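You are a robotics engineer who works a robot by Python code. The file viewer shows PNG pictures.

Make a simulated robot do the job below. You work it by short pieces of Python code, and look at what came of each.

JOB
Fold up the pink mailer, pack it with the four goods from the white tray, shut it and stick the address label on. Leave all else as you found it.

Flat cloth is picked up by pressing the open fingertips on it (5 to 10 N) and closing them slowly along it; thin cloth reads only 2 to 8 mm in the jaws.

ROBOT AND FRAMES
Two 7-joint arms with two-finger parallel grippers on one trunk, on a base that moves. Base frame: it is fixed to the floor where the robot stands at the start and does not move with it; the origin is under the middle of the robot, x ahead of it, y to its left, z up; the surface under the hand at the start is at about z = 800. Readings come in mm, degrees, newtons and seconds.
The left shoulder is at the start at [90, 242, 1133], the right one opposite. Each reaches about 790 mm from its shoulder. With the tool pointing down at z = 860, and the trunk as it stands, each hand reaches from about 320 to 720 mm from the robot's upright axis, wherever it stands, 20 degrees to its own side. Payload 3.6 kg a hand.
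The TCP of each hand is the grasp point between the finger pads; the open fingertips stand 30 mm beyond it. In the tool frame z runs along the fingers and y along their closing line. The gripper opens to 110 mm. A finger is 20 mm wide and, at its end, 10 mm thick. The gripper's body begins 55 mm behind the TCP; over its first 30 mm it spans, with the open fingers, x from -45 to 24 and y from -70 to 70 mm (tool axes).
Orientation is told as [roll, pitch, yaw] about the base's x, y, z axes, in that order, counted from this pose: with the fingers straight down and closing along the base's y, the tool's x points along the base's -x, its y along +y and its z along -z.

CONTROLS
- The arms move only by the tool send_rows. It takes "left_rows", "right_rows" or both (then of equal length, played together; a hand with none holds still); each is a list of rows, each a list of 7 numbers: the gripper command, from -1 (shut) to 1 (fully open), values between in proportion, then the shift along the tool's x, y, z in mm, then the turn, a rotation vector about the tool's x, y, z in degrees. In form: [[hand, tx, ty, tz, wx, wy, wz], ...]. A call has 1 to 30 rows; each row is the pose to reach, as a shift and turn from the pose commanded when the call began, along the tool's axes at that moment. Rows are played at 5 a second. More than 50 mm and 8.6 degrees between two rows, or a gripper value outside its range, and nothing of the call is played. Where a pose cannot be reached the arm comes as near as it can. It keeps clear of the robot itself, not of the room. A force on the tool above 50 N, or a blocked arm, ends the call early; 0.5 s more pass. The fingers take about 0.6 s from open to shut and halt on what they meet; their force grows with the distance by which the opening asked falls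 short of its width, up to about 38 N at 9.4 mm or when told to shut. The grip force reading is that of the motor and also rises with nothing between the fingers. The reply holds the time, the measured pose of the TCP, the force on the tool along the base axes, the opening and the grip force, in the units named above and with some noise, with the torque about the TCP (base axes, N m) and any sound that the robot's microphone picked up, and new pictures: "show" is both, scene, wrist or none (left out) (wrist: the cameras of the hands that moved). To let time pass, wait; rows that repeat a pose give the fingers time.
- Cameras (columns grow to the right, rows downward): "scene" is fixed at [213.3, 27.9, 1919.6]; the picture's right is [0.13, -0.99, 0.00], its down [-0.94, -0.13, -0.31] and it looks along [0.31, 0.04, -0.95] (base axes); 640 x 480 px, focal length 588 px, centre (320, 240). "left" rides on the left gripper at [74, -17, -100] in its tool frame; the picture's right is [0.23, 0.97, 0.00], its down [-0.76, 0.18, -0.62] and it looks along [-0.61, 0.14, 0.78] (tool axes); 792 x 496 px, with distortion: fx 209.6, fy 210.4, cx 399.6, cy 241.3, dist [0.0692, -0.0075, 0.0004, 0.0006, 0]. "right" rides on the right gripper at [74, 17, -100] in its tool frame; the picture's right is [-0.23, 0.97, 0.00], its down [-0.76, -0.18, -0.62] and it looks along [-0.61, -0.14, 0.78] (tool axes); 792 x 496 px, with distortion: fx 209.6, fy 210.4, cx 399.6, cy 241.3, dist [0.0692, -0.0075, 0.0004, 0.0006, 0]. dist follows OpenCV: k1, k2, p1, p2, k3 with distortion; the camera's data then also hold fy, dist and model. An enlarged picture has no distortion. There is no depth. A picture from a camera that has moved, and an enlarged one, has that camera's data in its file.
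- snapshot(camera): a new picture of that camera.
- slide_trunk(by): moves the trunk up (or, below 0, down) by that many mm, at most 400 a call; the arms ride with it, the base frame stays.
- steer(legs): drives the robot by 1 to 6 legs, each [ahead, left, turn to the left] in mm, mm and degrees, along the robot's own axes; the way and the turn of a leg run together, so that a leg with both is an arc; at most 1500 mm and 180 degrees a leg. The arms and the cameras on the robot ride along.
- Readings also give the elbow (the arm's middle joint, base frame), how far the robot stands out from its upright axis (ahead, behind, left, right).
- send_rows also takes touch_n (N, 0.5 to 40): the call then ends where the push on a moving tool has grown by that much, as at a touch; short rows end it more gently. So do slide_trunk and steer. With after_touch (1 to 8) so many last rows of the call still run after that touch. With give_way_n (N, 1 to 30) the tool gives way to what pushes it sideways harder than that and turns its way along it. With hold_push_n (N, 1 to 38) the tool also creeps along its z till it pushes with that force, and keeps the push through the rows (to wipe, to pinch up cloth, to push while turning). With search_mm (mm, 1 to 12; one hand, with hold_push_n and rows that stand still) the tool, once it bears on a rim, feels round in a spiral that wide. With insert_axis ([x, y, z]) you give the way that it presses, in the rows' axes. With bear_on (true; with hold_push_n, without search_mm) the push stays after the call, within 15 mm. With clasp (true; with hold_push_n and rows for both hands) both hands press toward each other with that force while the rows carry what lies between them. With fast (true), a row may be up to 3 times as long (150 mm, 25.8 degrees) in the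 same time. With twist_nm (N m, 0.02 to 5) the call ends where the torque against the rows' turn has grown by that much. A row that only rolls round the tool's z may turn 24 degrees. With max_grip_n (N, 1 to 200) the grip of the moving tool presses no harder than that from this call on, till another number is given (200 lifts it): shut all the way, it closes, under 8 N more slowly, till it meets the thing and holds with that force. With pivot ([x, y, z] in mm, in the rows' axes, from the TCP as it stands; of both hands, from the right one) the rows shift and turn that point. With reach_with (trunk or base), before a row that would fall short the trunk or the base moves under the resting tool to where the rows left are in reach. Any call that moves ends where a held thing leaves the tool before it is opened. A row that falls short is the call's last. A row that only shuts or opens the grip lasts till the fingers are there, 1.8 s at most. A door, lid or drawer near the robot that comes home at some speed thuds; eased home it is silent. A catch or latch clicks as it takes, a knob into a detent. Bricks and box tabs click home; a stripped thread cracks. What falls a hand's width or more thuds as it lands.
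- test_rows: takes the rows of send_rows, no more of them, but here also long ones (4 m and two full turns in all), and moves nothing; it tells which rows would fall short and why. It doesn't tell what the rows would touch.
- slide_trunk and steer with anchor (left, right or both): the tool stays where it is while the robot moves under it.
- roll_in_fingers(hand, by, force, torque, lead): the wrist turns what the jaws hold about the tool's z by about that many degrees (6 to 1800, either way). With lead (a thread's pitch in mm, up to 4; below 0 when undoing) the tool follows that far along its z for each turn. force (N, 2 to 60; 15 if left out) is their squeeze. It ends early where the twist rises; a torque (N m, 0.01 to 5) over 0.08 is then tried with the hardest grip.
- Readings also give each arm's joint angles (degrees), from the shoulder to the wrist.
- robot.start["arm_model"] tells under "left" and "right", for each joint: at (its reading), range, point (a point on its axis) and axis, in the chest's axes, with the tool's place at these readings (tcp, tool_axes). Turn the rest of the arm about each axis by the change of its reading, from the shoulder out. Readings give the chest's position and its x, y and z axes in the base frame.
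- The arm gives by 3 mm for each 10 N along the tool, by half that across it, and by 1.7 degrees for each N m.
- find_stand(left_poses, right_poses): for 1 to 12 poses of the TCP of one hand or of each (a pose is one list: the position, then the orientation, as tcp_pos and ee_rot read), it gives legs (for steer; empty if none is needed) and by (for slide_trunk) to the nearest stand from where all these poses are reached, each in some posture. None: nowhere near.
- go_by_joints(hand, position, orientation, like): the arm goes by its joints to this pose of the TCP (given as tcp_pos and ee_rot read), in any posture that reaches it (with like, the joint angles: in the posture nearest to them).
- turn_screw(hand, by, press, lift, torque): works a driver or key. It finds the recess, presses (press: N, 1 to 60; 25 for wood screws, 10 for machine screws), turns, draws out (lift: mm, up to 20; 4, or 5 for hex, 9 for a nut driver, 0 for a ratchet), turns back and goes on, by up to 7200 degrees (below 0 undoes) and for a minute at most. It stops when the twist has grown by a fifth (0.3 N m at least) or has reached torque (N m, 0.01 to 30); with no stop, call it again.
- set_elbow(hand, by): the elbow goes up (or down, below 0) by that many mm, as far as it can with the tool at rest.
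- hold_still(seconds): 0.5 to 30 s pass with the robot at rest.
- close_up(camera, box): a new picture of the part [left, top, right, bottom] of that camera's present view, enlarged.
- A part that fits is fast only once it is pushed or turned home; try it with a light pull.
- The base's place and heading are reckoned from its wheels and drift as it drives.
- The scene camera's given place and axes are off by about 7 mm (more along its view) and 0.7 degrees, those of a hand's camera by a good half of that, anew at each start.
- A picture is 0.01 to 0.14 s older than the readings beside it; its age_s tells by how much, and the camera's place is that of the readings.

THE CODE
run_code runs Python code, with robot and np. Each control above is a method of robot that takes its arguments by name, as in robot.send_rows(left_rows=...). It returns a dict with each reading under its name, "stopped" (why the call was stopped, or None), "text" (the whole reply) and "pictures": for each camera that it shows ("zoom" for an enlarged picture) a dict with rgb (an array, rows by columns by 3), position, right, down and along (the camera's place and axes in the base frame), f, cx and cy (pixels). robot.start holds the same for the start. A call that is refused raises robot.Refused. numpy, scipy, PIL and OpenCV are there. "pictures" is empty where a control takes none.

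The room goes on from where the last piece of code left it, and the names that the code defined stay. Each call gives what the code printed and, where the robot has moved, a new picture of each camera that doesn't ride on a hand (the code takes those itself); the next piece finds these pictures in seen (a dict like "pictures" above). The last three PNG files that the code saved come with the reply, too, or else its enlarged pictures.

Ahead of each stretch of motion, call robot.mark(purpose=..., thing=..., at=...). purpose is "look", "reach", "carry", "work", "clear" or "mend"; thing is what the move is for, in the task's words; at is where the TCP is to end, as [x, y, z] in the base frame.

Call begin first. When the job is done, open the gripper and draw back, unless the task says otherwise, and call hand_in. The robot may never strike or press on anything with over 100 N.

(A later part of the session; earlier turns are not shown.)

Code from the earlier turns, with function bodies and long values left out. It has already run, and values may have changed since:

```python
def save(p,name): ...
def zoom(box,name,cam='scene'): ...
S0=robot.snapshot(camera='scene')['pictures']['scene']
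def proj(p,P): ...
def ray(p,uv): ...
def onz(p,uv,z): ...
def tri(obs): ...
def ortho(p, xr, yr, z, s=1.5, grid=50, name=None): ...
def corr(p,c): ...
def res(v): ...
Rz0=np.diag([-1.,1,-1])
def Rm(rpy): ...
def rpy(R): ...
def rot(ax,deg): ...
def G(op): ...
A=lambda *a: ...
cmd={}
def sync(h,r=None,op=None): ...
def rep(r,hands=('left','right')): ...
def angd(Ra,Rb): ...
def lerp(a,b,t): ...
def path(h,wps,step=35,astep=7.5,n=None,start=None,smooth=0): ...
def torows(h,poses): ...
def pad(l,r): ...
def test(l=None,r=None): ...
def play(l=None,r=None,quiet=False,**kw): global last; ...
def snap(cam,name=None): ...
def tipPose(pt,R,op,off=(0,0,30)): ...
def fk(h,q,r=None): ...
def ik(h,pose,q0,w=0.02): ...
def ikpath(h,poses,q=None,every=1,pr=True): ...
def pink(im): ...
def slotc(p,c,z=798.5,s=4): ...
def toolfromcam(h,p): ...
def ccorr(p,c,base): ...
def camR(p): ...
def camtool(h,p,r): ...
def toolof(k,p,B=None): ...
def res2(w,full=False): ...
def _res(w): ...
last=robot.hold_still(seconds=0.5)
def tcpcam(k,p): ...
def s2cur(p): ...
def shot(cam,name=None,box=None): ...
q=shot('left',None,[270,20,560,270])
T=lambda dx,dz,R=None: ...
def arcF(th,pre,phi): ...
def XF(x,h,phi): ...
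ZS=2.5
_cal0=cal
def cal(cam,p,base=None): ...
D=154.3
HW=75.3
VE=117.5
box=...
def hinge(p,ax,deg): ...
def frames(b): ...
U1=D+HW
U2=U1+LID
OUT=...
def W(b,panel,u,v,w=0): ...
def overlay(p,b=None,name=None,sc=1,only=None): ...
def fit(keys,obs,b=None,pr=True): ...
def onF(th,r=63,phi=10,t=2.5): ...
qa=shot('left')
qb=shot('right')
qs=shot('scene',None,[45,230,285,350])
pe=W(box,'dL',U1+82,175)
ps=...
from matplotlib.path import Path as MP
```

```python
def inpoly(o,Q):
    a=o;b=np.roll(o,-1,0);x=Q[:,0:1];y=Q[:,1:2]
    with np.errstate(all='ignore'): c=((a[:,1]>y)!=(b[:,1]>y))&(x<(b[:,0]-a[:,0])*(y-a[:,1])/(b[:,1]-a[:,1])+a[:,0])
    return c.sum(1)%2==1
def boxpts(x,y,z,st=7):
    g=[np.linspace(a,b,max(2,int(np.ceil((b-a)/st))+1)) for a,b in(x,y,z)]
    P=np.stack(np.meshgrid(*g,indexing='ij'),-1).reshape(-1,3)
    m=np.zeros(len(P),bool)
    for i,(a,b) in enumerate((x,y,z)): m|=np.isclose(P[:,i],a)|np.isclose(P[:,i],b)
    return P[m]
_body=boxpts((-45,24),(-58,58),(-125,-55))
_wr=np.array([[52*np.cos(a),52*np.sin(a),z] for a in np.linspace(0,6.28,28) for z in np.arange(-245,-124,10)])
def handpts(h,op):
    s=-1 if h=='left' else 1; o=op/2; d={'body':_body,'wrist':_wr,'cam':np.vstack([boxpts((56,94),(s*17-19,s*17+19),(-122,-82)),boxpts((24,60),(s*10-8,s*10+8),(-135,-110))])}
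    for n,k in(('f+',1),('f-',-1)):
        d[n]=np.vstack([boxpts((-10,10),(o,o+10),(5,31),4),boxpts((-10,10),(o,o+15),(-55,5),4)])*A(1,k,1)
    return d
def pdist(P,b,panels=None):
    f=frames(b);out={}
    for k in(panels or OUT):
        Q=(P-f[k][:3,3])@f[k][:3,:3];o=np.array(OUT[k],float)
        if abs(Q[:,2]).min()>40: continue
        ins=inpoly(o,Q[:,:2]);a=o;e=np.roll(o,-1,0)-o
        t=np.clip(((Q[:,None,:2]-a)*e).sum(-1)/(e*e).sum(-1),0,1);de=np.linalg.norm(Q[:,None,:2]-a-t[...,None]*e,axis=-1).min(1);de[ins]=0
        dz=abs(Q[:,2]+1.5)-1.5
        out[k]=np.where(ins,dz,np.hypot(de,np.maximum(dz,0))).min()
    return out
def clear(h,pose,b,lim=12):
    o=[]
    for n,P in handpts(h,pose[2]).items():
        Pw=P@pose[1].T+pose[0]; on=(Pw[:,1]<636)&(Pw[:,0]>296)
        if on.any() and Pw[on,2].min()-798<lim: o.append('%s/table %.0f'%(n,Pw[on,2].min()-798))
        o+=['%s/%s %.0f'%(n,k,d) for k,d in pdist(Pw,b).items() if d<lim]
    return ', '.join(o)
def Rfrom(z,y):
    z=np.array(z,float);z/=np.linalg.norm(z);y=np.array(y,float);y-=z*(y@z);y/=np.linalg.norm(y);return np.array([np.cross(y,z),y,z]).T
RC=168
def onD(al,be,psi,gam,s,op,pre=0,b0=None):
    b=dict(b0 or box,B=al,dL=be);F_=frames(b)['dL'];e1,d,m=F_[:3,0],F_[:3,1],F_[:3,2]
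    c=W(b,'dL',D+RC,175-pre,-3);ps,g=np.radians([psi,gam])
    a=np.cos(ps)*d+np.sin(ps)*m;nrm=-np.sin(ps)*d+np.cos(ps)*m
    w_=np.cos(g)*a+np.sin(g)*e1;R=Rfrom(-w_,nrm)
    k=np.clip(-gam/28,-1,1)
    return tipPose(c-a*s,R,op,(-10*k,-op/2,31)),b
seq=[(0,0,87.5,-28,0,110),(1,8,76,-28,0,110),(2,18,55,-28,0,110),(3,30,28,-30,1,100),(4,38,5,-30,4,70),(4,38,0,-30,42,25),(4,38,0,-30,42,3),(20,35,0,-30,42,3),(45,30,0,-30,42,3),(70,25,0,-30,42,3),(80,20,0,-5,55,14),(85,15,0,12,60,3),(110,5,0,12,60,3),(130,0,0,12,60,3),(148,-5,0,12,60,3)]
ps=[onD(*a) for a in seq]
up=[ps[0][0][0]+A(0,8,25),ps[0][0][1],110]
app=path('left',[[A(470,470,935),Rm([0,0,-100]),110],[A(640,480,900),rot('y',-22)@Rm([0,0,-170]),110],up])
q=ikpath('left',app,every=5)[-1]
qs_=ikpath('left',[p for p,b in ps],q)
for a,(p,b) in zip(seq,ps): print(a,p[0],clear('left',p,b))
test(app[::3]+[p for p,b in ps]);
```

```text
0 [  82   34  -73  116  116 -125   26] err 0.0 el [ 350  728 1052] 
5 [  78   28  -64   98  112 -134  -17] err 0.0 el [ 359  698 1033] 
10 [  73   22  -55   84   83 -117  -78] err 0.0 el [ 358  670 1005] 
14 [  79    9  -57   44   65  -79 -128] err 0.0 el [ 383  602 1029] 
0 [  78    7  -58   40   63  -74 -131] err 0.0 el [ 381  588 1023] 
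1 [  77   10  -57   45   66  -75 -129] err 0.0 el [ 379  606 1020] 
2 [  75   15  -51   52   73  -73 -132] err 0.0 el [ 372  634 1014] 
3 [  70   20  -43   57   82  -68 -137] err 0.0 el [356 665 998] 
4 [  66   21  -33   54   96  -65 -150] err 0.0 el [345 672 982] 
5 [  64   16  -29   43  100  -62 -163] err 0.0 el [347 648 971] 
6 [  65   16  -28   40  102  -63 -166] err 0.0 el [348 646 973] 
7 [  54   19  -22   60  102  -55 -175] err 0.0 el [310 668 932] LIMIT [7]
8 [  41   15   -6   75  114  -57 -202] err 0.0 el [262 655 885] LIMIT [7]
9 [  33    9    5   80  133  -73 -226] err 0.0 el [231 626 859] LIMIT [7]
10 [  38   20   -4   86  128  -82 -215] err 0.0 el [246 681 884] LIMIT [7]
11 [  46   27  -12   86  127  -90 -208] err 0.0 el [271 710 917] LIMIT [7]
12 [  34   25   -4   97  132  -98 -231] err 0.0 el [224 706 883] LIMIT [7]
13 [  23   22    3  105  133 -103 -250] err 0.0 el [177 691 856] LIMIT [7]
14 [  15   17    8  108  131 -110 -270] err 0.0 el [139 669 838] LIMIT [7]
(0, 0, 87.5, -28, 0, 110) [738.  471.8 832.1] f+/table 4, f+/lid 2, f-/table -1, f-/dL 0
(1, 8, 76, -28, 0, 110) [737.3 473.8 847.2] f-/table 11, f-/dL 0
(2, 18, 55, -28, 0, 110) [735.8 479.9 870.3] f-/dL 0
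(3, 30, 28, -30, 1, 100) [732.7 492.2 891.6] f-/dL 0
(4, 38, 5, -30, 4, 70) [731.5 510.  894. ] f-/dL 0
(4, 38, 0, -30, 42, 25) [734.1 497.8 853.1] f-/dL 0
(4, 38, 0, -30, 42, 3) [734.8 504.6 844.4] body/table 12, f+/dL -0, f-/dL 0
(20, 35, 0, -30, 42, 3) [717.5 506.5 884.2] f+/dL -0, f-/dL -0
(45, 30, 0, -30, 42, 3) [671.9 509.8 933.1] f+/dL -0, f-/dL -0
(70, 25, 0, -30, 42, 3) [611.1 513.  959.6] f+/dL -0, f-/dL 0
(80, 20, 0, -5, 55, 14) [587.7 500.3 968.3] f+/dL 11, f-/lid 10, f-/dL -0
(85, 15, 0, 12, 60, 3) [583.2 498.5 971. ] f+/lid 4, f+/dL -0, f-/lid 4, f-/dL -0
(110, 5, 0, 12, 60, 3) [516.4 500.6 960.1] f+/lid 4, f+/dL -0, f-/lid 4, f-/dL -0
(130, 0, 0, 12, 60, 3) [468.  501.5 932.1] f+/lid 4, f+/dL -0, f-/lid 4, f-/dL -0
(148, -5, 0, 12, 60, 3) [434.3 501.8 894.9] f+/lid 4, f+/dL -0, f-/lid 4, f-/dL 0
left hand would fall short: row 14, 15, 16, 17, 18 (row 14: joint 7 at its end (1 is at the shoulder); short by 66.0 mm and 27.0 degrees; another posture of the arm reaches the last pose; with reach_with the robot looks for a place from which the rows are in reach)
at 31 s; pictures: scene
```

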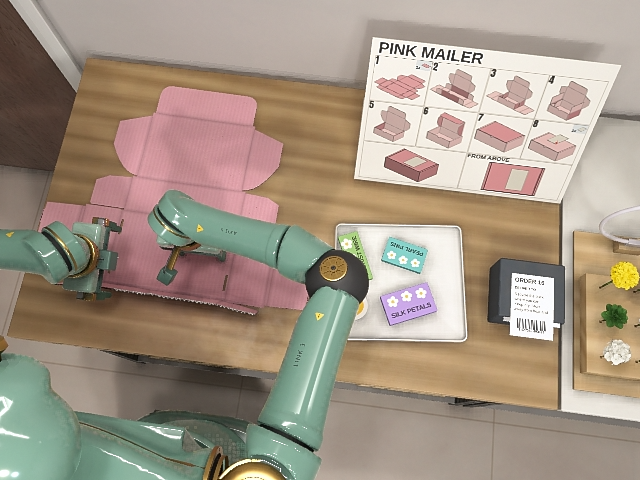

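```python
def onD(al,be,psi,gam,s,op,pre=0,b0=None,rc=None):
    b=dict(b0 or box,B=al,dL=be);F_=frames(b)['dL'];e1,d,m=F_[:3,0],F_[:3,1],F_[:3,2]
    c=W(b,'dL',D+(rc or RC),175-pre,-3);ps,g=np.radians([psi,gam])
    a=np.cos(ps)*d+np.sin(ps)*m;nrm=-np.sin(ps)*d+np.cos(ps)*m
    w_=np.cos(g)*a+np.sin(g)*e1;R=Rfrom(-w_,-nrm)
    k=np.clip(-gam/28,-1,1)
    return tipPose(c-a*s,R,op,(10*k,op/2,31)),b
RC=163
seq=[(0,0,87.5,-28,0,110),(1,8,76,-28,0,110),(2,18,55,-28,0,110),(3,30,28,-28,1,100),(4,38,5,-28,4,70),(4,38,0,-28,42,25),(6,38,0,-28,42,6),(20,35,0,-24,42,6),(35,30,0,-15,45,6),(50,25,0,-3,50,6),(65,20,0,12,55,6),(80,12,0,30,60,6),(85,10,0,35,64,3),(110,5,0,35,64,3),(130,0,0,35,64,3),(148,0,0,35,64,3)]
ps=[onD(*a) for a in seq]
up=[ps[0][0][0]+A(0,8,25),ps[0][0][1],110]
app=path('left',[[A(450,480,950),Rm([0,0,-75]),110],[A(640,490,900),rot('y',-22)@Rm([0,0,-10]),110],up])
q=ikpath('left',app,every=5)[-1]
qs_=ikpath('left',[p for p,b in ps],q)
for a,(p,b) in zip(seq,ps): print(a,p[0],clear('left',p,b))
for p in app: print(p[0],clear('left',p,box))
test(app[::3]+[p for p,b in ps]);
```

```text
0 [  84   35  -76  119  116 -124   39] err 0.0 el [ 349  733 1061] 
5 [  86   37  -73  105  113 -116   52] err 0.0 el [ 348  739 1072] 
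10 [  83   29  -71   86   90 -103   68] err 0.0 el [ 362  705 1052] 
14 [ 82  13 -70  47  74 -75  56] err 0.0 el [ 385  617 1042] 
0 [ 81  10 -70  43  72 -71  54] err 0.0 el [ 384  604 1033] 
1 [ 81  13 -69  48  73 -71  55] err 0.0 el [ 382  621 1034] 
2 [ 79  19 -64  54  80 -68  52] err 0.0 el [ 374  652 1030] 
3 [ 75  24 -55  57  91 -64  43] err 0.0 el [ 361  679 1019] 
4 [ 70  25 -44  53 105 -62  29] err 0.0 el [348 687 998] 
5 [ 67  19 -39  42 110 -60  16] err 0.0 el [350 659 983] 
6 [ 66  20 -38  43 110 -59  14] err 0.0 el [346 664 978] 
7 [ 60  24 -33  56 113 -57   5] err 0.0 el [323 686 957] 
8 [ 57  24 -27  59 122 -65  -7] err 0.0 el [315 693 951] 
9 [ 58  26 -26  62 129 -77 -14] err 0.0 el [314 701 956] 
10 [ 60  29 -28  68 131 -87 -17] err 0.0 el [314 717 968] 
11 [ 63  33 -33  77 131 -97 -18] err 0.0 el [316 733 987] 
12 [ 64  35 -34  82 128 -98 -18] err 0.0 el [314 739 990] 
13 [ 41  39 -18 109 114 -87 -36] err 0.0 el [235 764 931] 
14 [ 21  35  -6 122 105 -82 -58] err 0.0 el [161 752 885] 
15 [  3  24   3 127 100 -75 -89] err 0.0 el [ 75 703 847] 
(0, 0, 87.5, -28, 0, 110) [733.  471.9 832.1] f+/table -1, f+/dL 0, f-/table 4, f-/lid 2
(1, 8, 76, -28, 0, 110) [732.3 473.9 847.2] f+/table 11, f+/dL 0
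(2, 18, 55, -28, 0, 110) [730.9 480.  870.1] f+/dL 0
(3, 30, 28, -28, 1, 100) [728.9 492.4 891.6] f+/dL 0
(4, 38, 5, -28, 4, 70) [727.6 510.3 893.9] f+/dL 0
(4, 38, 0, -28, 42, 25) [730.2 498.  853. ] f+/dL 0
(6, 38, 0, -28, 42, 6) [729.2 503.9 850.9] f+/dL -0, f-/dL 3
(20, 35, 0, -24, 42, 6) [714.3 505.7 884.4] f+/dL -0, f-/dL 3
(35, 30, 0, -15, 45, 6) [692.8 505.6 913.6] f+/dL -0, f-/dL 3
(50, 25, 0, -3, 50, 6) [665.8 503.4 937.6] f+/dL -0, f-/dL 3
(65, 20, 0, 12, 55, 6) [633.3 501.  956.4] f+/lid 9, f+/dL -0, f-/lid 9, f-/dL 3
(80, 12, 0, 30, 60, 6) [598.2 498.9 969.3] f+/lid 6, f+/dL -0, f-/lid 6, f-/dL 3
(85, 10, 0, 35, 64, 3) [587.1 495.  973. ] f+/lid 2, f+/dL -0, f-/lid 1, f-/dL 0
(110, 5, 0, 35, 64, 3) [515.9 496.5 962.4] f+/lid 1, f+/dL -0, f-/lid 1, f-/dL -0
(130, 0, 0, 35, 64, 3) [466.4 497.4 933.9] f+/lid 1, f+/dL -0, f-/lid 1, f-/dL -0
(148, 0, 0, 35, 64, 3) [430.6 498.1 893.4] f+/lid 1, f+/dL 0, f-/lid 1, f-/dL -0
[446.8 457.9 919.7] f-/F 10
[448.8 472.  939. ] 
[458.8 480.5 947.7] 
[479.  481.5 942.4] 
[499.2 482.6 937.1] 
[519.4 483.7 931.7] 
[539.6 484.7 926.4] 
[559.9 485.8 921.1] 
[580.1 486.8 915.8] 
[600.3 487.9 910.4] 
[620.5 489.  905.1] 
[641.1 489.9 899.5] 
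[671.8 486.6 885.4] 
[702.4 483.2 871.2] 
[733.  479.9 857.1] 
every row is in reach
at 31 s; pictures: scene
```

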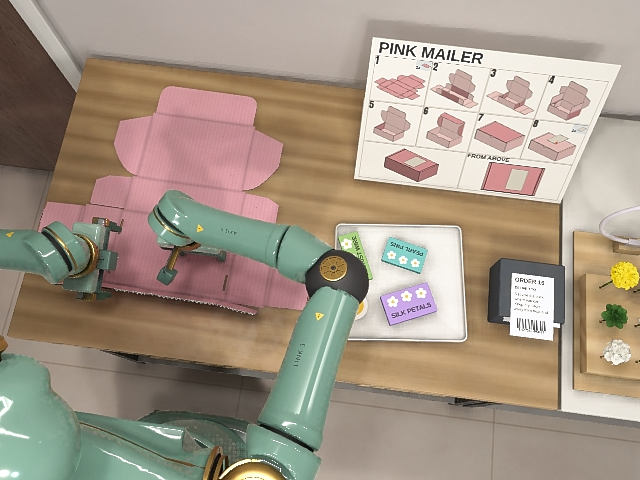

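```python
sync('left'); c=cmd['left']
p0=onD(0,0,87.5,-28,0,110)[0]; RD=p0[1]
up=[p0[0]+A(0,7,14),RD,110]
robot.mark(purpose='reach',thing='pink mailer back wall',at=[float(x) for x in p0[0]])
app=path('left',[[c[0]+A(-3,6,32),c[1],110],[A(490,480,955),Rm([0,0,-60]),110],[A(670,485,890),rot('y',-24)@Rm([0,0,-6]),110],up],smooth=1)
print([clear('left',p,box) for p in app[:4]])
play(l=app)
sync('left');print(cmd['left'][0]-up[0],tcpcam('l',snap('left')))
qa=shot('left');overlay(qa,name='a.png');
```

```text
['f-/F 11', '', '', '']
left joints allow a turn about the tool's z of: [230.0, -120.0]
t 34.9 stopped: None
  left [730.5 480.2 844.3] [ -3.  -27.4   0.8] F [-0.5 -0.7  1. ] T [0.01, -0.01, 0.03] op 109.8 gf 0.2 J [ 80  18 -70  60  72 -79  64] el [ 378  646 1031]
  right [505.7 295.4 833.1] [ 0.1 -0.6 -0.3] F [ 2.4  0.3 30.3] T [-0.13, 0.08, -0.22] op 69.7 gf 0.0 J [  95   17 -100   94 -127   93 -129] el [ 398   25 1093]
[-2.5  1.3 -1.8] (array([730. , 479.3, 844.6]), array([ -3.1, -27.4,   0.7]))
at 35 s; pictures: scene, a.png
```

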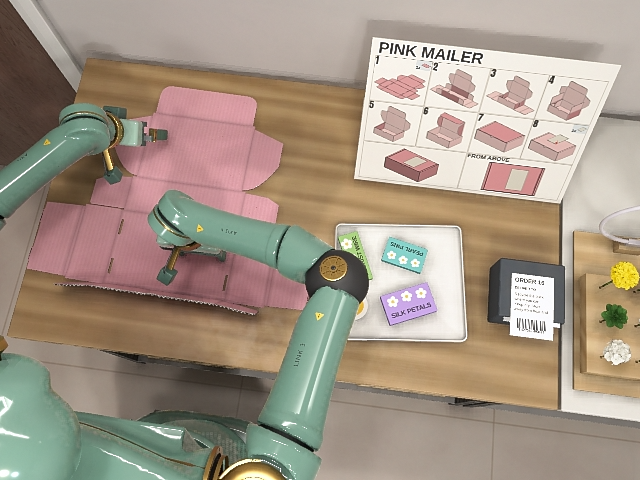

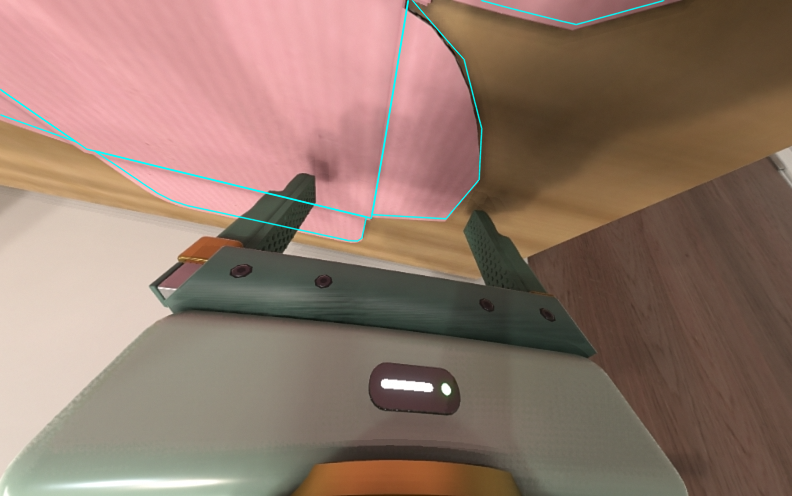

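```python
offD=A(10,55,31)
def tipnow(h,off): return np.array(last[h+'_tcp_pos'])+Rm(last[h+'_ee_rot'])@off
c=cmd['left']; e=p0[0]+A(0,4,0)
play(l=[[A(e[0],e[1],e[2]+d),RD,110] for d in(7,4,2,0.5,-1,-2.5,-4,-5.5)],touch_n=3)
print(tipnow('left',offD),W(box,'dL',D+RC,175))
shot('left','a.png',[430,170,520,240]);
```

```text
left joints allow a turn about the tool's z of: [230.0, -120.0] | stopped in row 7 (left hand): the force on the tool changed by as much as was asked; the commanded pose now lies on the row's line, as far along as the tool got
t 36.8 stopped: stopped in row 7 (left hand): the force on the tool changed by as much as was asked; the commanded pose now lies on the row's line, as far along as the tool got
  left [734.9 476.3 832.8] [ -2.4 -28.4   0.1] F [1.1 0.3 1.1] T [0.16, -0.12, -0.1] op 109.8 gf 0.0 J [ 79  17 -70  58  70 -76  62] el [ 381  641 1025]
  right [505.7 295.4 833.1] [ 0.1 -0.6 -0.3] F [ 1.7 -0.4 30.4] T [-0.12, 0.07, -0.19] op 69.7 gf 0.1 J [  95   17 -100   94 -127   93 -129] el [ 398   25 1093]
[741.8 530.  798.8] [739.7 525.3 800.7]
at 37 s; pictures: scene, a.png
```

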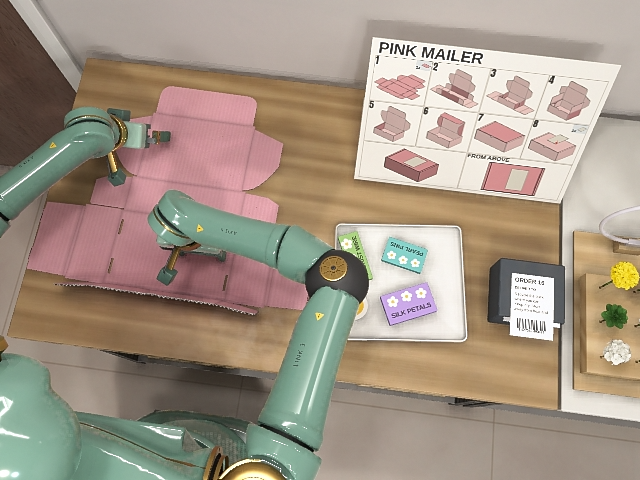

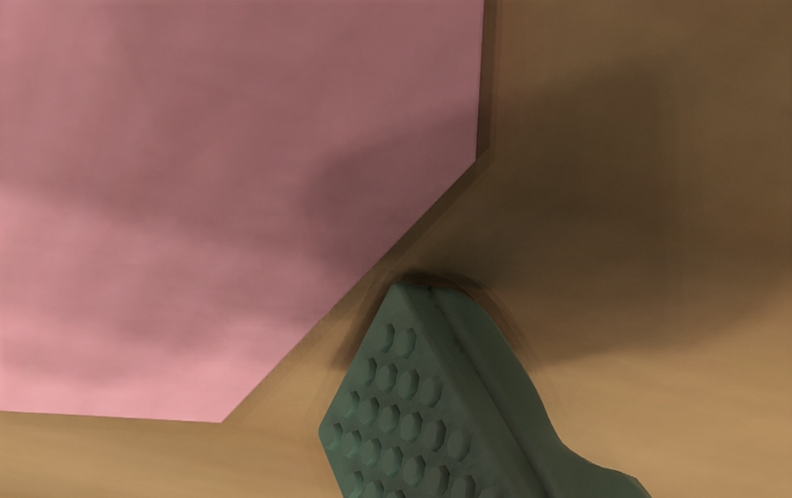

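```python
robot.mark(purpose='work',thing='pink mailer back wall',at=[735,468,831])
c=[x.copy() if hasattr(x,'copy') else x for x in cmd['left']]
play(l=[[c[0]+A(0,-dy,-dz),RD,110] for dy,dz in((1,1),(3,1.6),(5,1.6),(7,1.6),(8.2,1.6),(8.2,1.6),(8.2,1.6),(8.2,1.6))])
print(tipnow('left',offD))
shot('left','a.png',[430,170,520,240]);
```

```text
left joints allow a turn about the tool's z of: [220.0, -120.0]
t 38.5 stopped: None
  left [733.4 472.4 832.5] [ -1.9 -28.1   0. ] F [-2.4  3.5  5.4] T [0.43, 0.03, 0.1] op 109.8 gf 0.2 J [ 79  16 -70  57  69 -77  63] el [ 379  632 1030]
  right [505.6 295.4 833.1] [ 0.1 -0.7 -0.3] F [ 2.8 -0.4 29.3] T [-0.14, 0.02, -0.22] op 69.7 gf 0.1 J [  95   17 -100   94 -127   93 -129] el [ 398   25 1093]
   left_mean force [-1.39, 4.53, 4.71]
   right_mean force [2.79, -0.35, 29.74]
[740.  526.3 798.9]
at 39 s; pictures: scene, a.png
```

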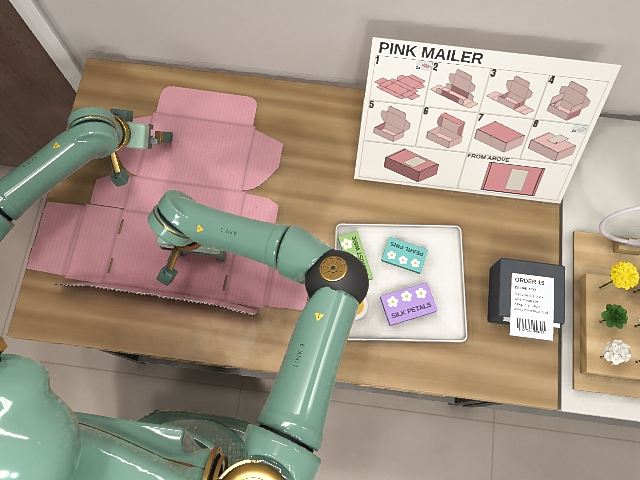

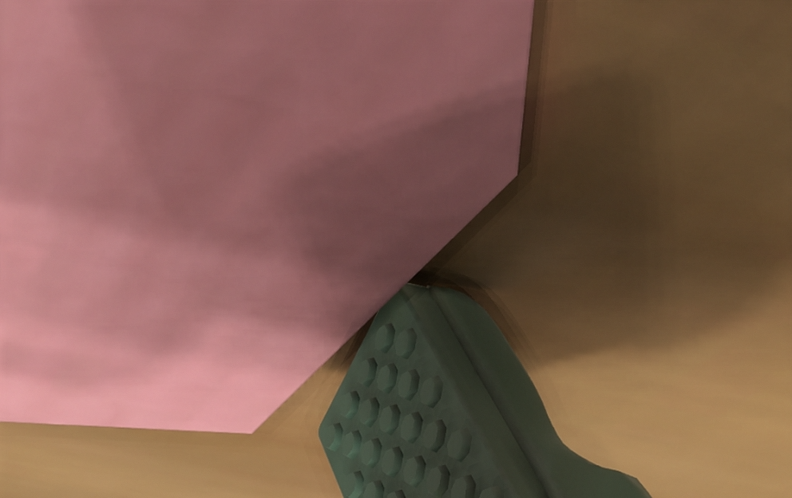

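```python
def sh(p,d): return [p[0]+np.array(d,float),p[1],p[2]]
dD=A(1,0,0.3)
seq=[(0,0,87.5,4.8),(0.15,1,87,5.2),(0.3,2.5,85,5.3),(0.6,5,81,5.4),(1,8,76,5.4),(1.5,12,69,5.4),(2,16,61,5.2),(2.5,20,53,5),(2.5,20,53,5),(2.5,20,53,5),(2.5,20,53,5)]
play(l=[sh(onD(a,b_,p_,-28,0,110,pre)[0],dD) for a,b_,p_,pre in seq])
print(tipnow('left',offD))
qa=shot('left');overlay(qa,dict(box,B=2.5,dL=20),name='b.png');shot('left','a.png',[430,170,520,240]);
```

```text
left joints allow a turn about the tool's z of: [220.0, -120.0]
t 40.8 stopped: None
  left [730.5 480.2 870.6] [-18.9 -29.4   7.7] F [ 2.9  5.5 -0.6] T [0.28, -0.08, -0.04] op 109.8 gf 0.1 J [ 77  24 -63  66  76 -71  60] el [ 367  676 1023]
  right [505.7 295.2 833.1] [ 0.  -0.5 -0.6] F [ 0.5 -0.7 31. ] T [-0.12, 0.05, -0.27] op 69.7 gf 0.0 J [  95   17 -100   94 -127   93 -129] el [ 396   25 1096]
   left_mean force [1.63, 6.4, -0.31]
   right_mean force [1.62, -1.77, 30.55]
[739.2 523.7 824.6]
at 41 s; pictures: scene, b.png, a.png
```

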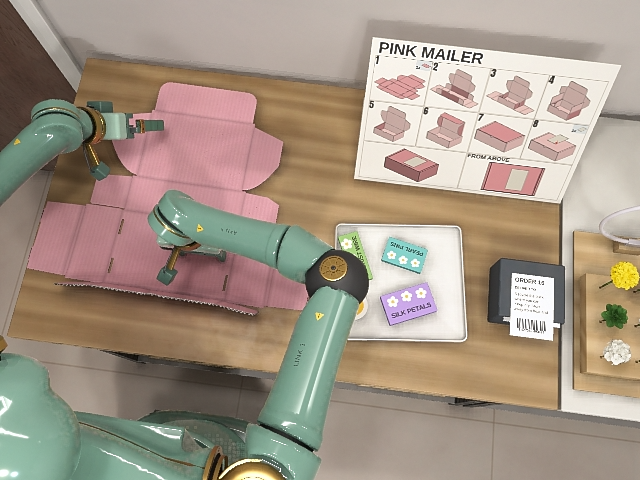

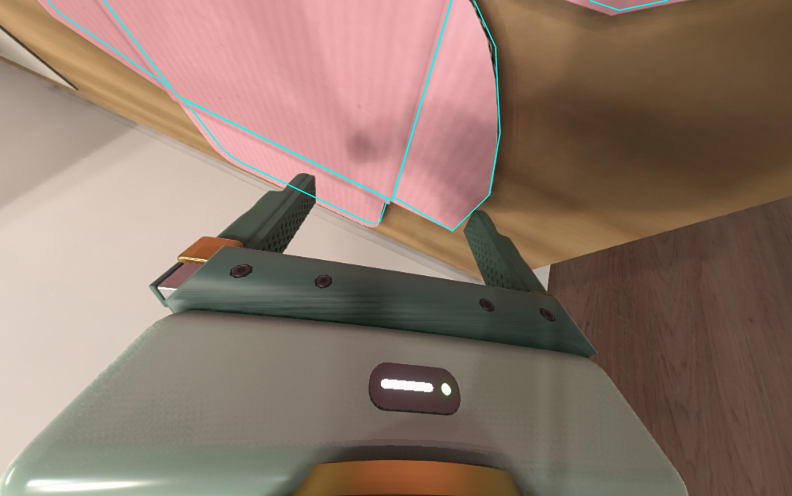

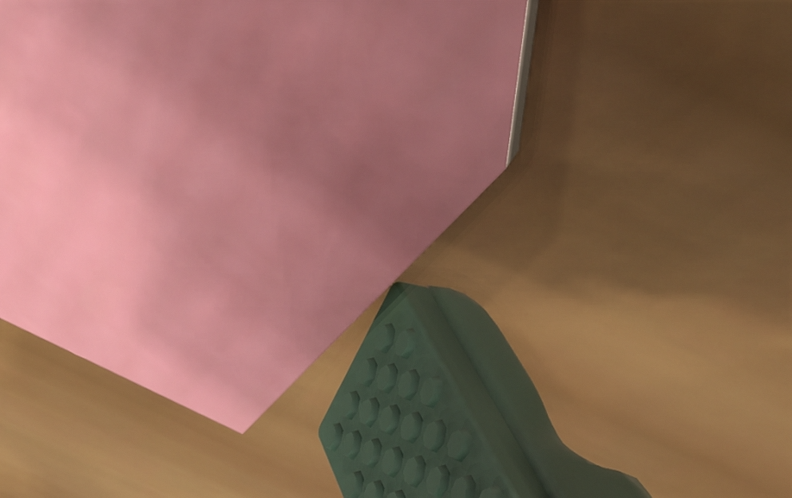

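```python
seq=[(2.6,23,44,0,110,5),(2.8,26,34,0.3,110,5),(3,29,24,1,105,4.5),(3.2,32,14,3,95,4),(3.5,35,5,8,80,3),(4,36,1,18,60,2),(4.5,36,0,30,40,1),(5,36,0,42,20,0)]
play(l=[sh(onD(a,b_,p_,-28,s_,o_,pre)[0],dD) for a,b_,p_,s_,o_,pre in seq])
qa=shot('left');overlay(qa,dict(box,B=5,dL=36),name='b.png');
```

```text
left joints allow a turn about the tool's z of: [180.0, -180.0]
t 43.6 stopped: None
  left [727.4 501.1 852.2] [-59.9 -20.5  22.6] F [-0.6  0.3  0.7] T [0.03, -0.02, -0.03] op 20.0 gf 0.1 J [ 62  24 -39  56 110 -58  20] el [327 689 964]
  right [505.6 295.1 833.1] [ 0.  -0.5 -0.6] F [ 2.3 -0.5 30.1] T [-0.17, 0.08, -0.3] op 69.7 gf 0.0 J [  95   17 -100   94 -127   93 -129] el [ 394   26 1094]
at 44 s; pictures: scene, b.png
```

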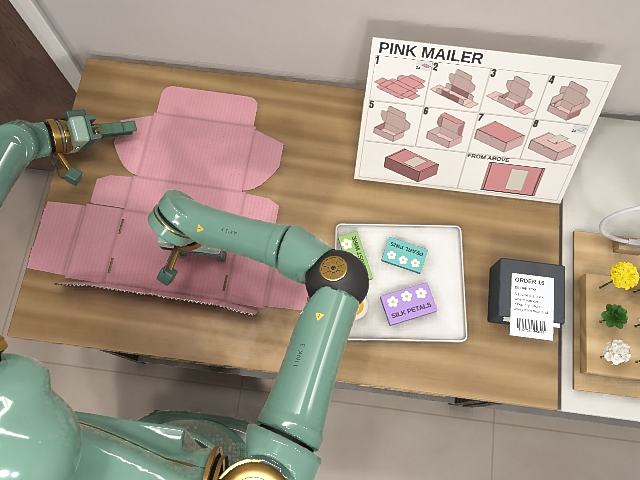

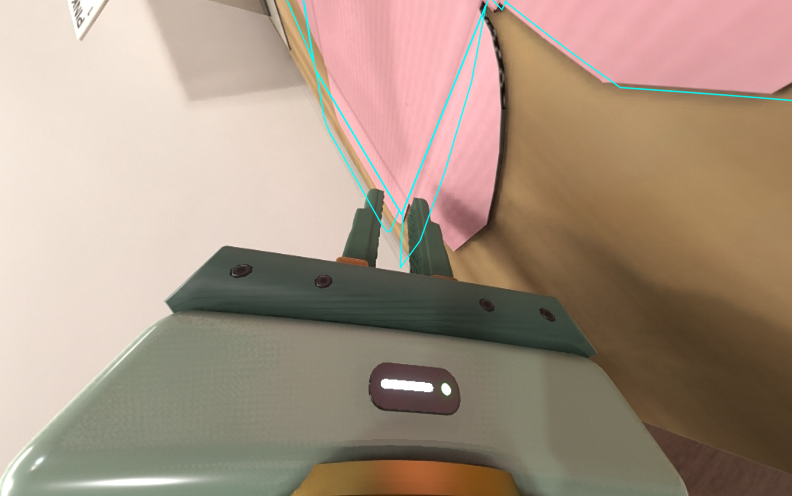

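```python
qz=shot('left','a.png',[400,0,640,270])
qs=shot('scene',None,[90,75,290,225])
fit(['dL'],[(qa,(455,250),'dL',U1+120,175),(qa,(489,226),'dL',U1+67,175)])
overlay(qa,name='b.png');overlay(qs,name='c.png',sc=1.5);
```

```text
{'dL': 6.6} max res 4.1
at 44 s; pictures: a.png, b.png, c.png
```

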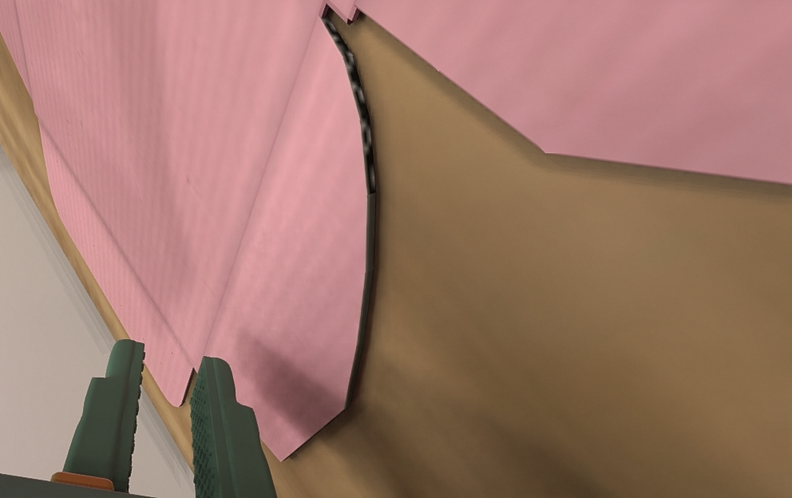

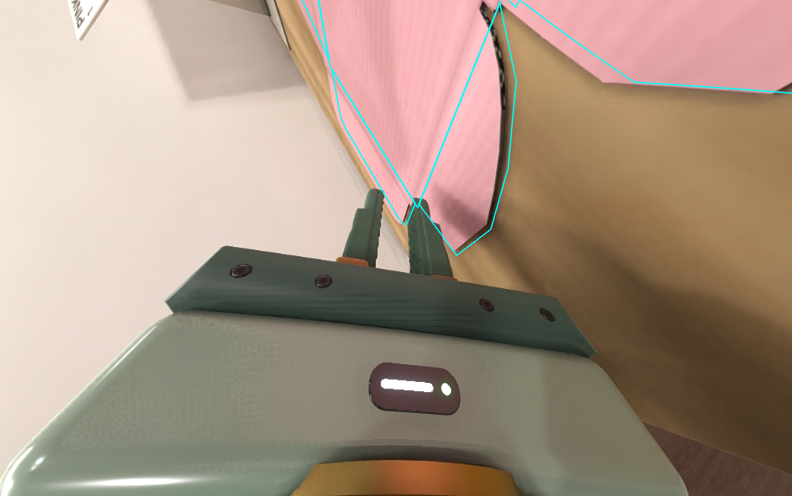

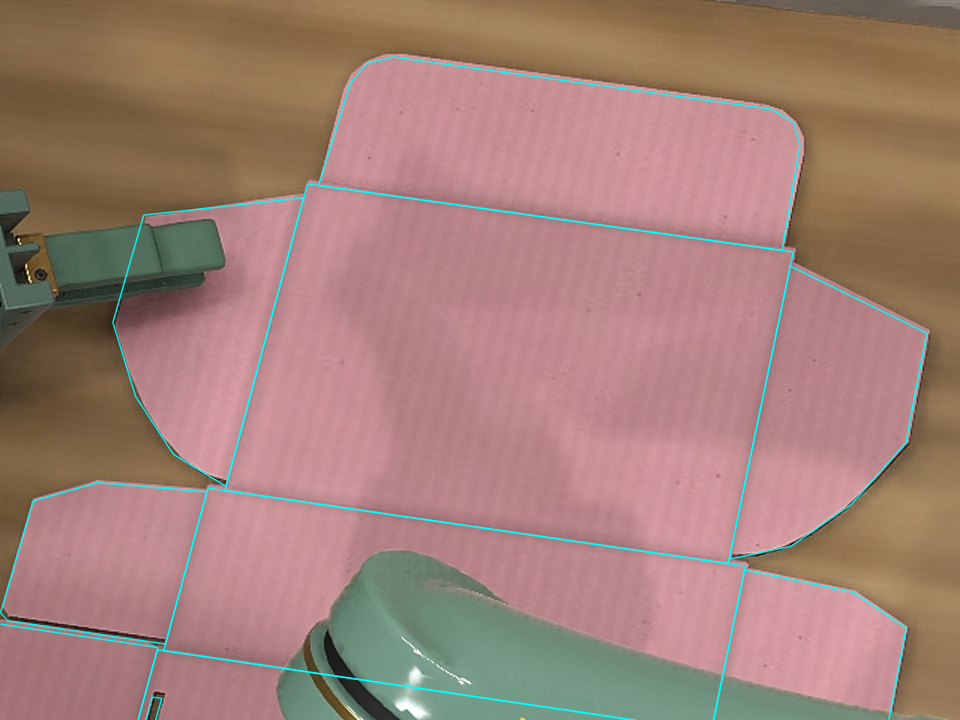

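```python
bb=dict(box)
ob=[(qz,(283,460),'dL',U1+120,175),(qz,(346,408),'dL',U1+67,175),(qz,(546,152),'eBL',D+70.5,165),(qz,(323,10),'lid',U1+2,110),(qz,(193,368),'lid',U2,110),(qz,(357,7),'eBL',D+73.5,VE)]
fit(['dL','z','x','y'],ob,bb)
overlay(qz,bb,name='a.png')
print(qz['position'],tcpcam('l',snap('left')))
```

```text
{'dL': 1.0, 'z': 805.6, 'x': 420.6, 'y': 350.7} max res 3.2
[612.4 538.8 891.3] (array([726.6, 500.4, 854.4]), array([-60. , -20.5,  22.6]))
at 44 s; pictures: a.png
```

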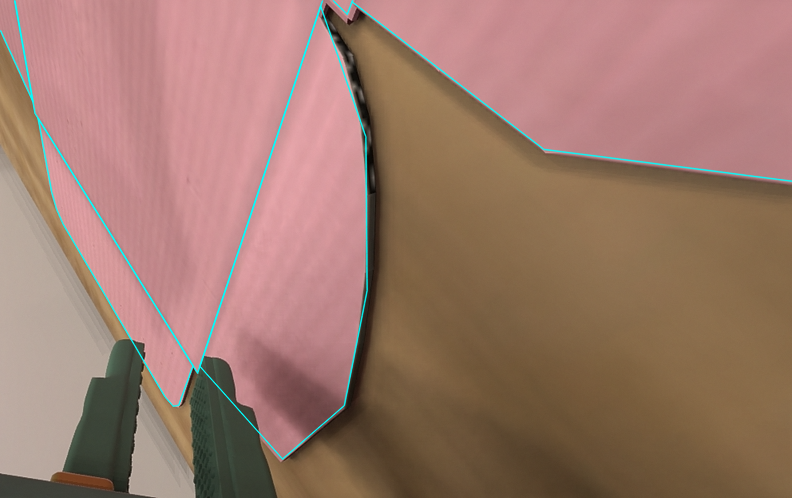

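```python
def cal(cam,p,base=None):
    q=_cal0(cam,p,base)
    if cam=='scene': q['position']=q['position']+A(0,0,ZS); return q
    k=cam[0]; tp,e=tcpcam(k,base or p); R=Rm(e)
    q['position']=q['position']-R[:,2]*ZS+0.5*(np.array(last[cam+'_tcp_pos'])-tp)
    return q
def fpath(h,wps,offf,step=30,astep=7.5,n=None,smooth=0,start=None):
    "path in which the finger point offf(opening) runs through the waypoints [point,R,opening]"
    c=start or cmd[h]; st=[c[0]+c[1]@offf(c[2]),c[1],c[2]]
    return [tipPose(p,R,o,offf(o)) for p,R,o in path(h,wps,step,astep,n,st,smooth)]
oD=lambda o:A(10,o/2,31)
Fb=frames(box)['base'][:3,:3]
E0=W(box,'dL',D+156,175);E0[2]=798.8; E0[1]-=0.5
def RDf(phi,gam=-23): return Fb@rot('x',-phi)@rot('y',gam)@Rz0
def PD(inn,h,phi,op=110,gam=-23): return [E0+Fb@A(0,-inn,h),RDf(phi,gam),op]
pry=[PD(*a) for a in((5.3,.6,7),(5.5,2.2,13),(5.7,3.6,19),(6,5,26),(6.5,6.5,33),(7,8,40),(8,9.5,47),(10,11,54),(14,12,58),(21,13,60))]
for p in pry[::3]: print(clear('left',tipPose(*p,oD(p[2])),box))
robot.mark(purpose='mend',thing='pink mailer back wall',at=[728,472,832])
sync('left',op=20)
pl=fpath('left',[PD(5,22,35,60),PD(-5,12,5,110),PD(-4.5,5,2.5)],oD,step=12)
test(pl+[tipPose(*p,oD(110)) for p in [PD(5,-1,2.5)]+pry])
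play(l=pl)
print(tipnow('left',offD),E0)
qa=shot('left');overlay(qa,name='a.png');
```

```text
f+/table 0, f+/dL -1
f+/table 1, f+/dL -1
f+/table 3, f+/dL -1
f+/table 5, f+/dL -1
every row is in reach
left joints allow a turn about the tool's z of: [220.0, -120.0]
t 46.4 stopped: None
  left [731.1 476.9 838.4] [ -2.5 -22.8   0. ] F [ 0.2  0.  -0.3] T [-0.01, -0.02, -0.02] op 109.9 gf 0.0 J [ 82  14 -71  52  78 -81  60] el [ 387  628 1038]
  right [505.6 295.1 833.1] [ 0.  -0.5 -0.6] F [ 1.4 -0.3 30.1] T [-0.14, 0.07, -0.25] op 69.7 gf 0.1 J [  95   17 -100   94 -127   93 -129] el [ 394   26 1094]
[734.8 530.5 803.8] [732.7 524.5 798.8]
at 46 s; pictures: scene, a.png
```

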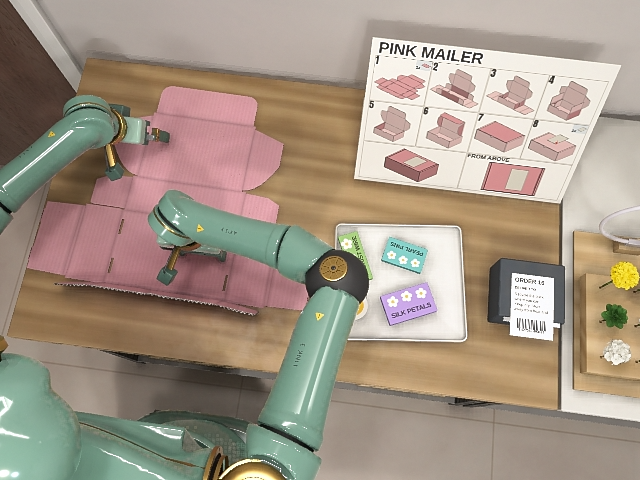

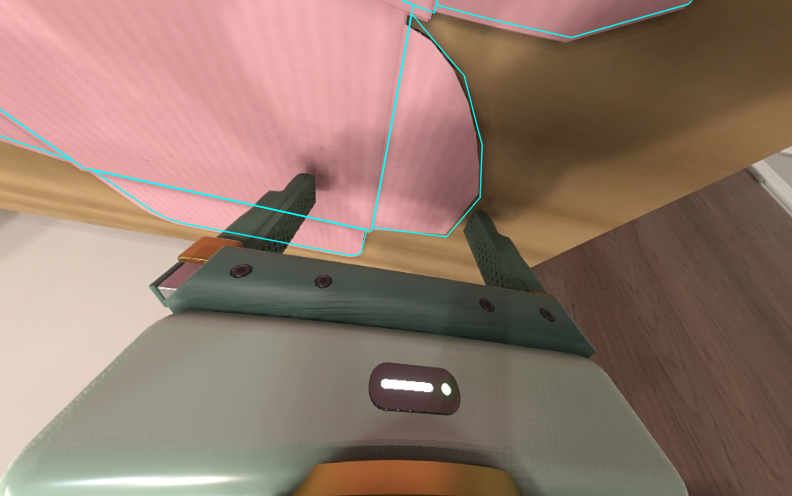

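```python
sync('left')
TP=lambda p:tipPose(p[0],p[1],p[2],oD(p[2]))
play(l=[TP(PD(*a)) for a in((-4,1.5,2.5),(-3,-1,2.5),(-1,-1.4,2.5),(1.5,-1.4,2.5),(3.5,-1.4,2.5),(5,-1.4,2.5),(5,-1.4,2.5),(5,-1.4,2.5))])
print(tipnow('left',offD),E0)
shot('left','a.png',[430,170,520,240]);
```

```text
left joints allow a turn about the tool's z of: [220.0, -120.0]
t 48.1 stopped: None
  left [729.2 471.7 832.7] [ -1.5 -22.9   0.2] F [-2.   8.5  4.1] T [0.41, 0.03, 0.05] op 109.9 gf 0.3 J [ 82  13 -72  52  76 -81  61] el [ 385  618 1038]
  right [505.6 295.1 833.1] [ 0.  -0.6 -0.6] F [ 2.6 -2.6 30.6] T [-0.12, 0.07, -0.29] op 69.7 gf 0.1 J [  95   17 -100   94 -127   93 -129] el [ 395   27 1092]
   left_mean force [-1.61, 8.66, 4.67]
   right_mean force [2.26, -2.9, 29.95]
[732.4 525.9 798.9] [732.7 524.5 798.8]
at 48 s; pictures: scene, a.png
```

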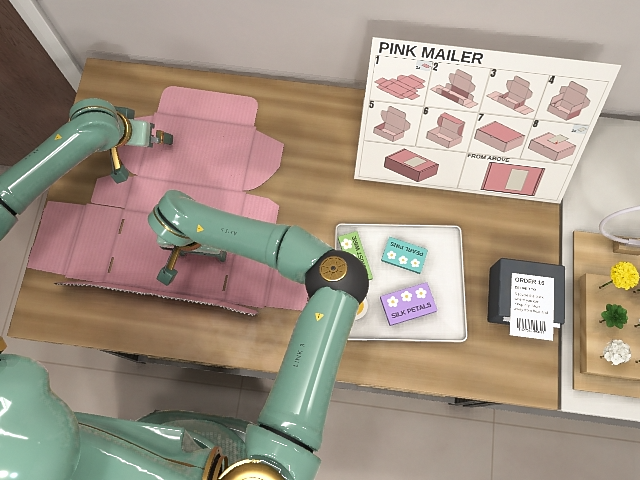

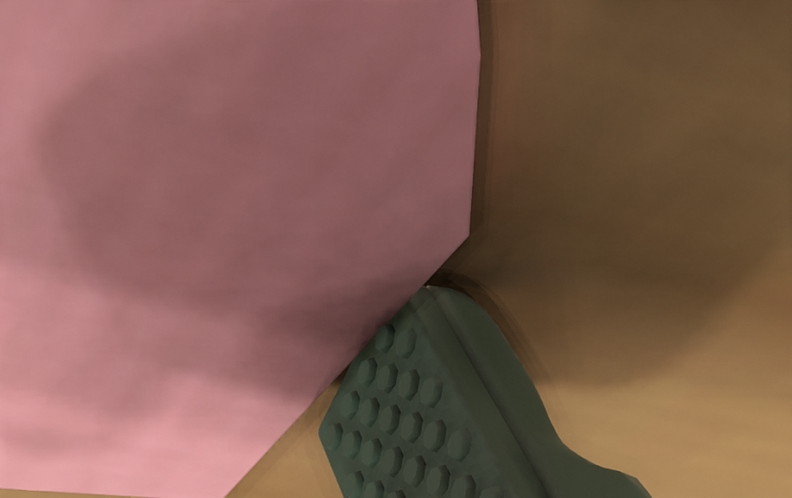

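```python
robot.mark(purpose='work',thing='pink mailer back wall',at=[725,505,870])
pry=[PD(*a) for a in((5,.3,7),(5,1.9,13),(5,3.3,19),(5.2,4.8,26),(5.6,6.3,33),(6,8,40),(7,9.5,47),(9,11,54),(13,12,58),(21,13,60))]
play(l=[TP(p) for p in pry])
print(tipnow('left',offD),E0)
qa=shot('left','b.png');shot('left','a.png',[400,150,540,280]);
```

```text
left joints allow a turn about the tool's z of: [190.0, -160.0]
t 50.8 stopped: None
  left [729.9 503.4 876.3] [-62.3 -11.1  18.8] F [-0.6  0.7 -1.1] T [0.03, 0.03, 0.0] op 109.9 gf 0.7 J [ 68  22 -36  44 120 -73  24] el [353 675 991]
  right [506.  295.5 832.8] [ 0.  -0.4 -0.8] F [ 1.2 -1.7 30.7] T [-0.16, 0.04, -0.37] op 69.7 gf 0.0 J [  95   17 -100   94 -127   93 -129] el [ 395   27 1092]
[732.7 502.4 812.4] [732.7 524.5 798.8]
at 51 s; pictures: scene, b.png, a.png
```

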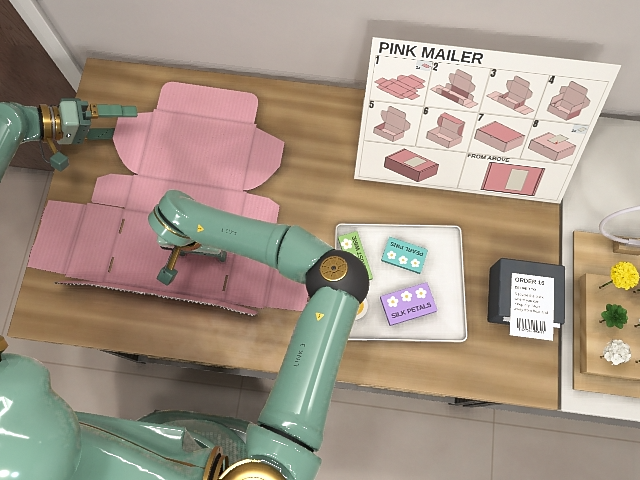

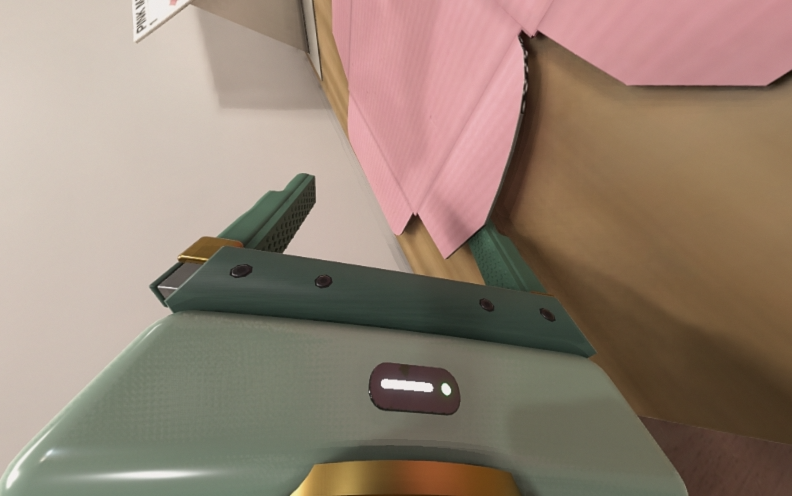

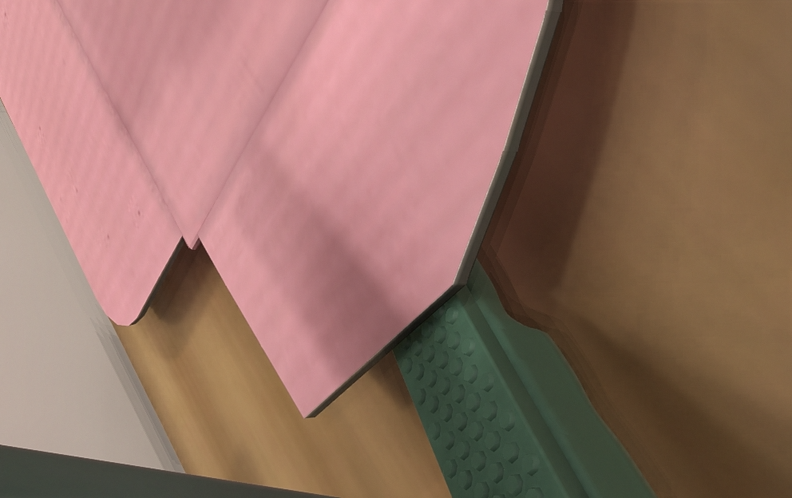

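```python
qb=shot('right');qs=shot('scene',None,[30,70,330,350])
overlay(qb,name='a.png');overlay(qs,dict(box,B=4,dL=10),name='b.png',sc=1.5)
RC=160
seq=[(5,22,6,-25,34,70),(8,22,2,-27,42,36),(13,22,0,-27,45,14),(22,22,0,-24,45,10),(35,22,0,-15,47,9),(50,20,0,-3,50,8),(65,16,0,12,55,8),(78,10,0,28,60,8),(85,6,0,35,63,8)]
ps=[onD(*a) for a in seq]
for a,(p,b) in zip(seq,ps): print(a,p[0],clear('left',p,b))
test([p for p,b in ps]);
```

```text
(5, 22, 6, -25, 34, 70) [726.2 503.7 865.5] f+/dL 0
(8, 22, 2, -27, 42, 36) [724.7 505.5 855.8] f+/dL 0
(13, 22, 0, -27, 45, 14) [721.7 507.4 858.1] body/table 11, f+/dL 0, f-/dL 11
(22, 22, 0, -24, 45, 10) [712.4 508.1 878.6] f+/dL -0, f-/dL 7
(35, 22, 0, -15, 47, 9) [693.7 506.3 907.1] f+/dL -0, f-/dL 6
(50, 20, 0, -3, 50, 8) [666.1 504.6 933.6] f+/dL -0, f-/dL 5
(65, 16, 0, 12, 55, 8) [633.7 501.6 953. ] f+/lid 9, f+/dL -0, f-/lid 10, f-/dL 5
(78, 10, 0, 28, 60, 8) [603.4 499.1 964.3] f+/lid 5, f+/dL -0, f-/lid 7, f-/dL 5
(85, 6, 0, 35, 63, 8) [586.5 495.9 970. ] f+/lid 2, f+/dL -0, f-/lid 5, f-/dL 5
every row is in reach
at 51 s; pictures: scene, a.png, b.png
```

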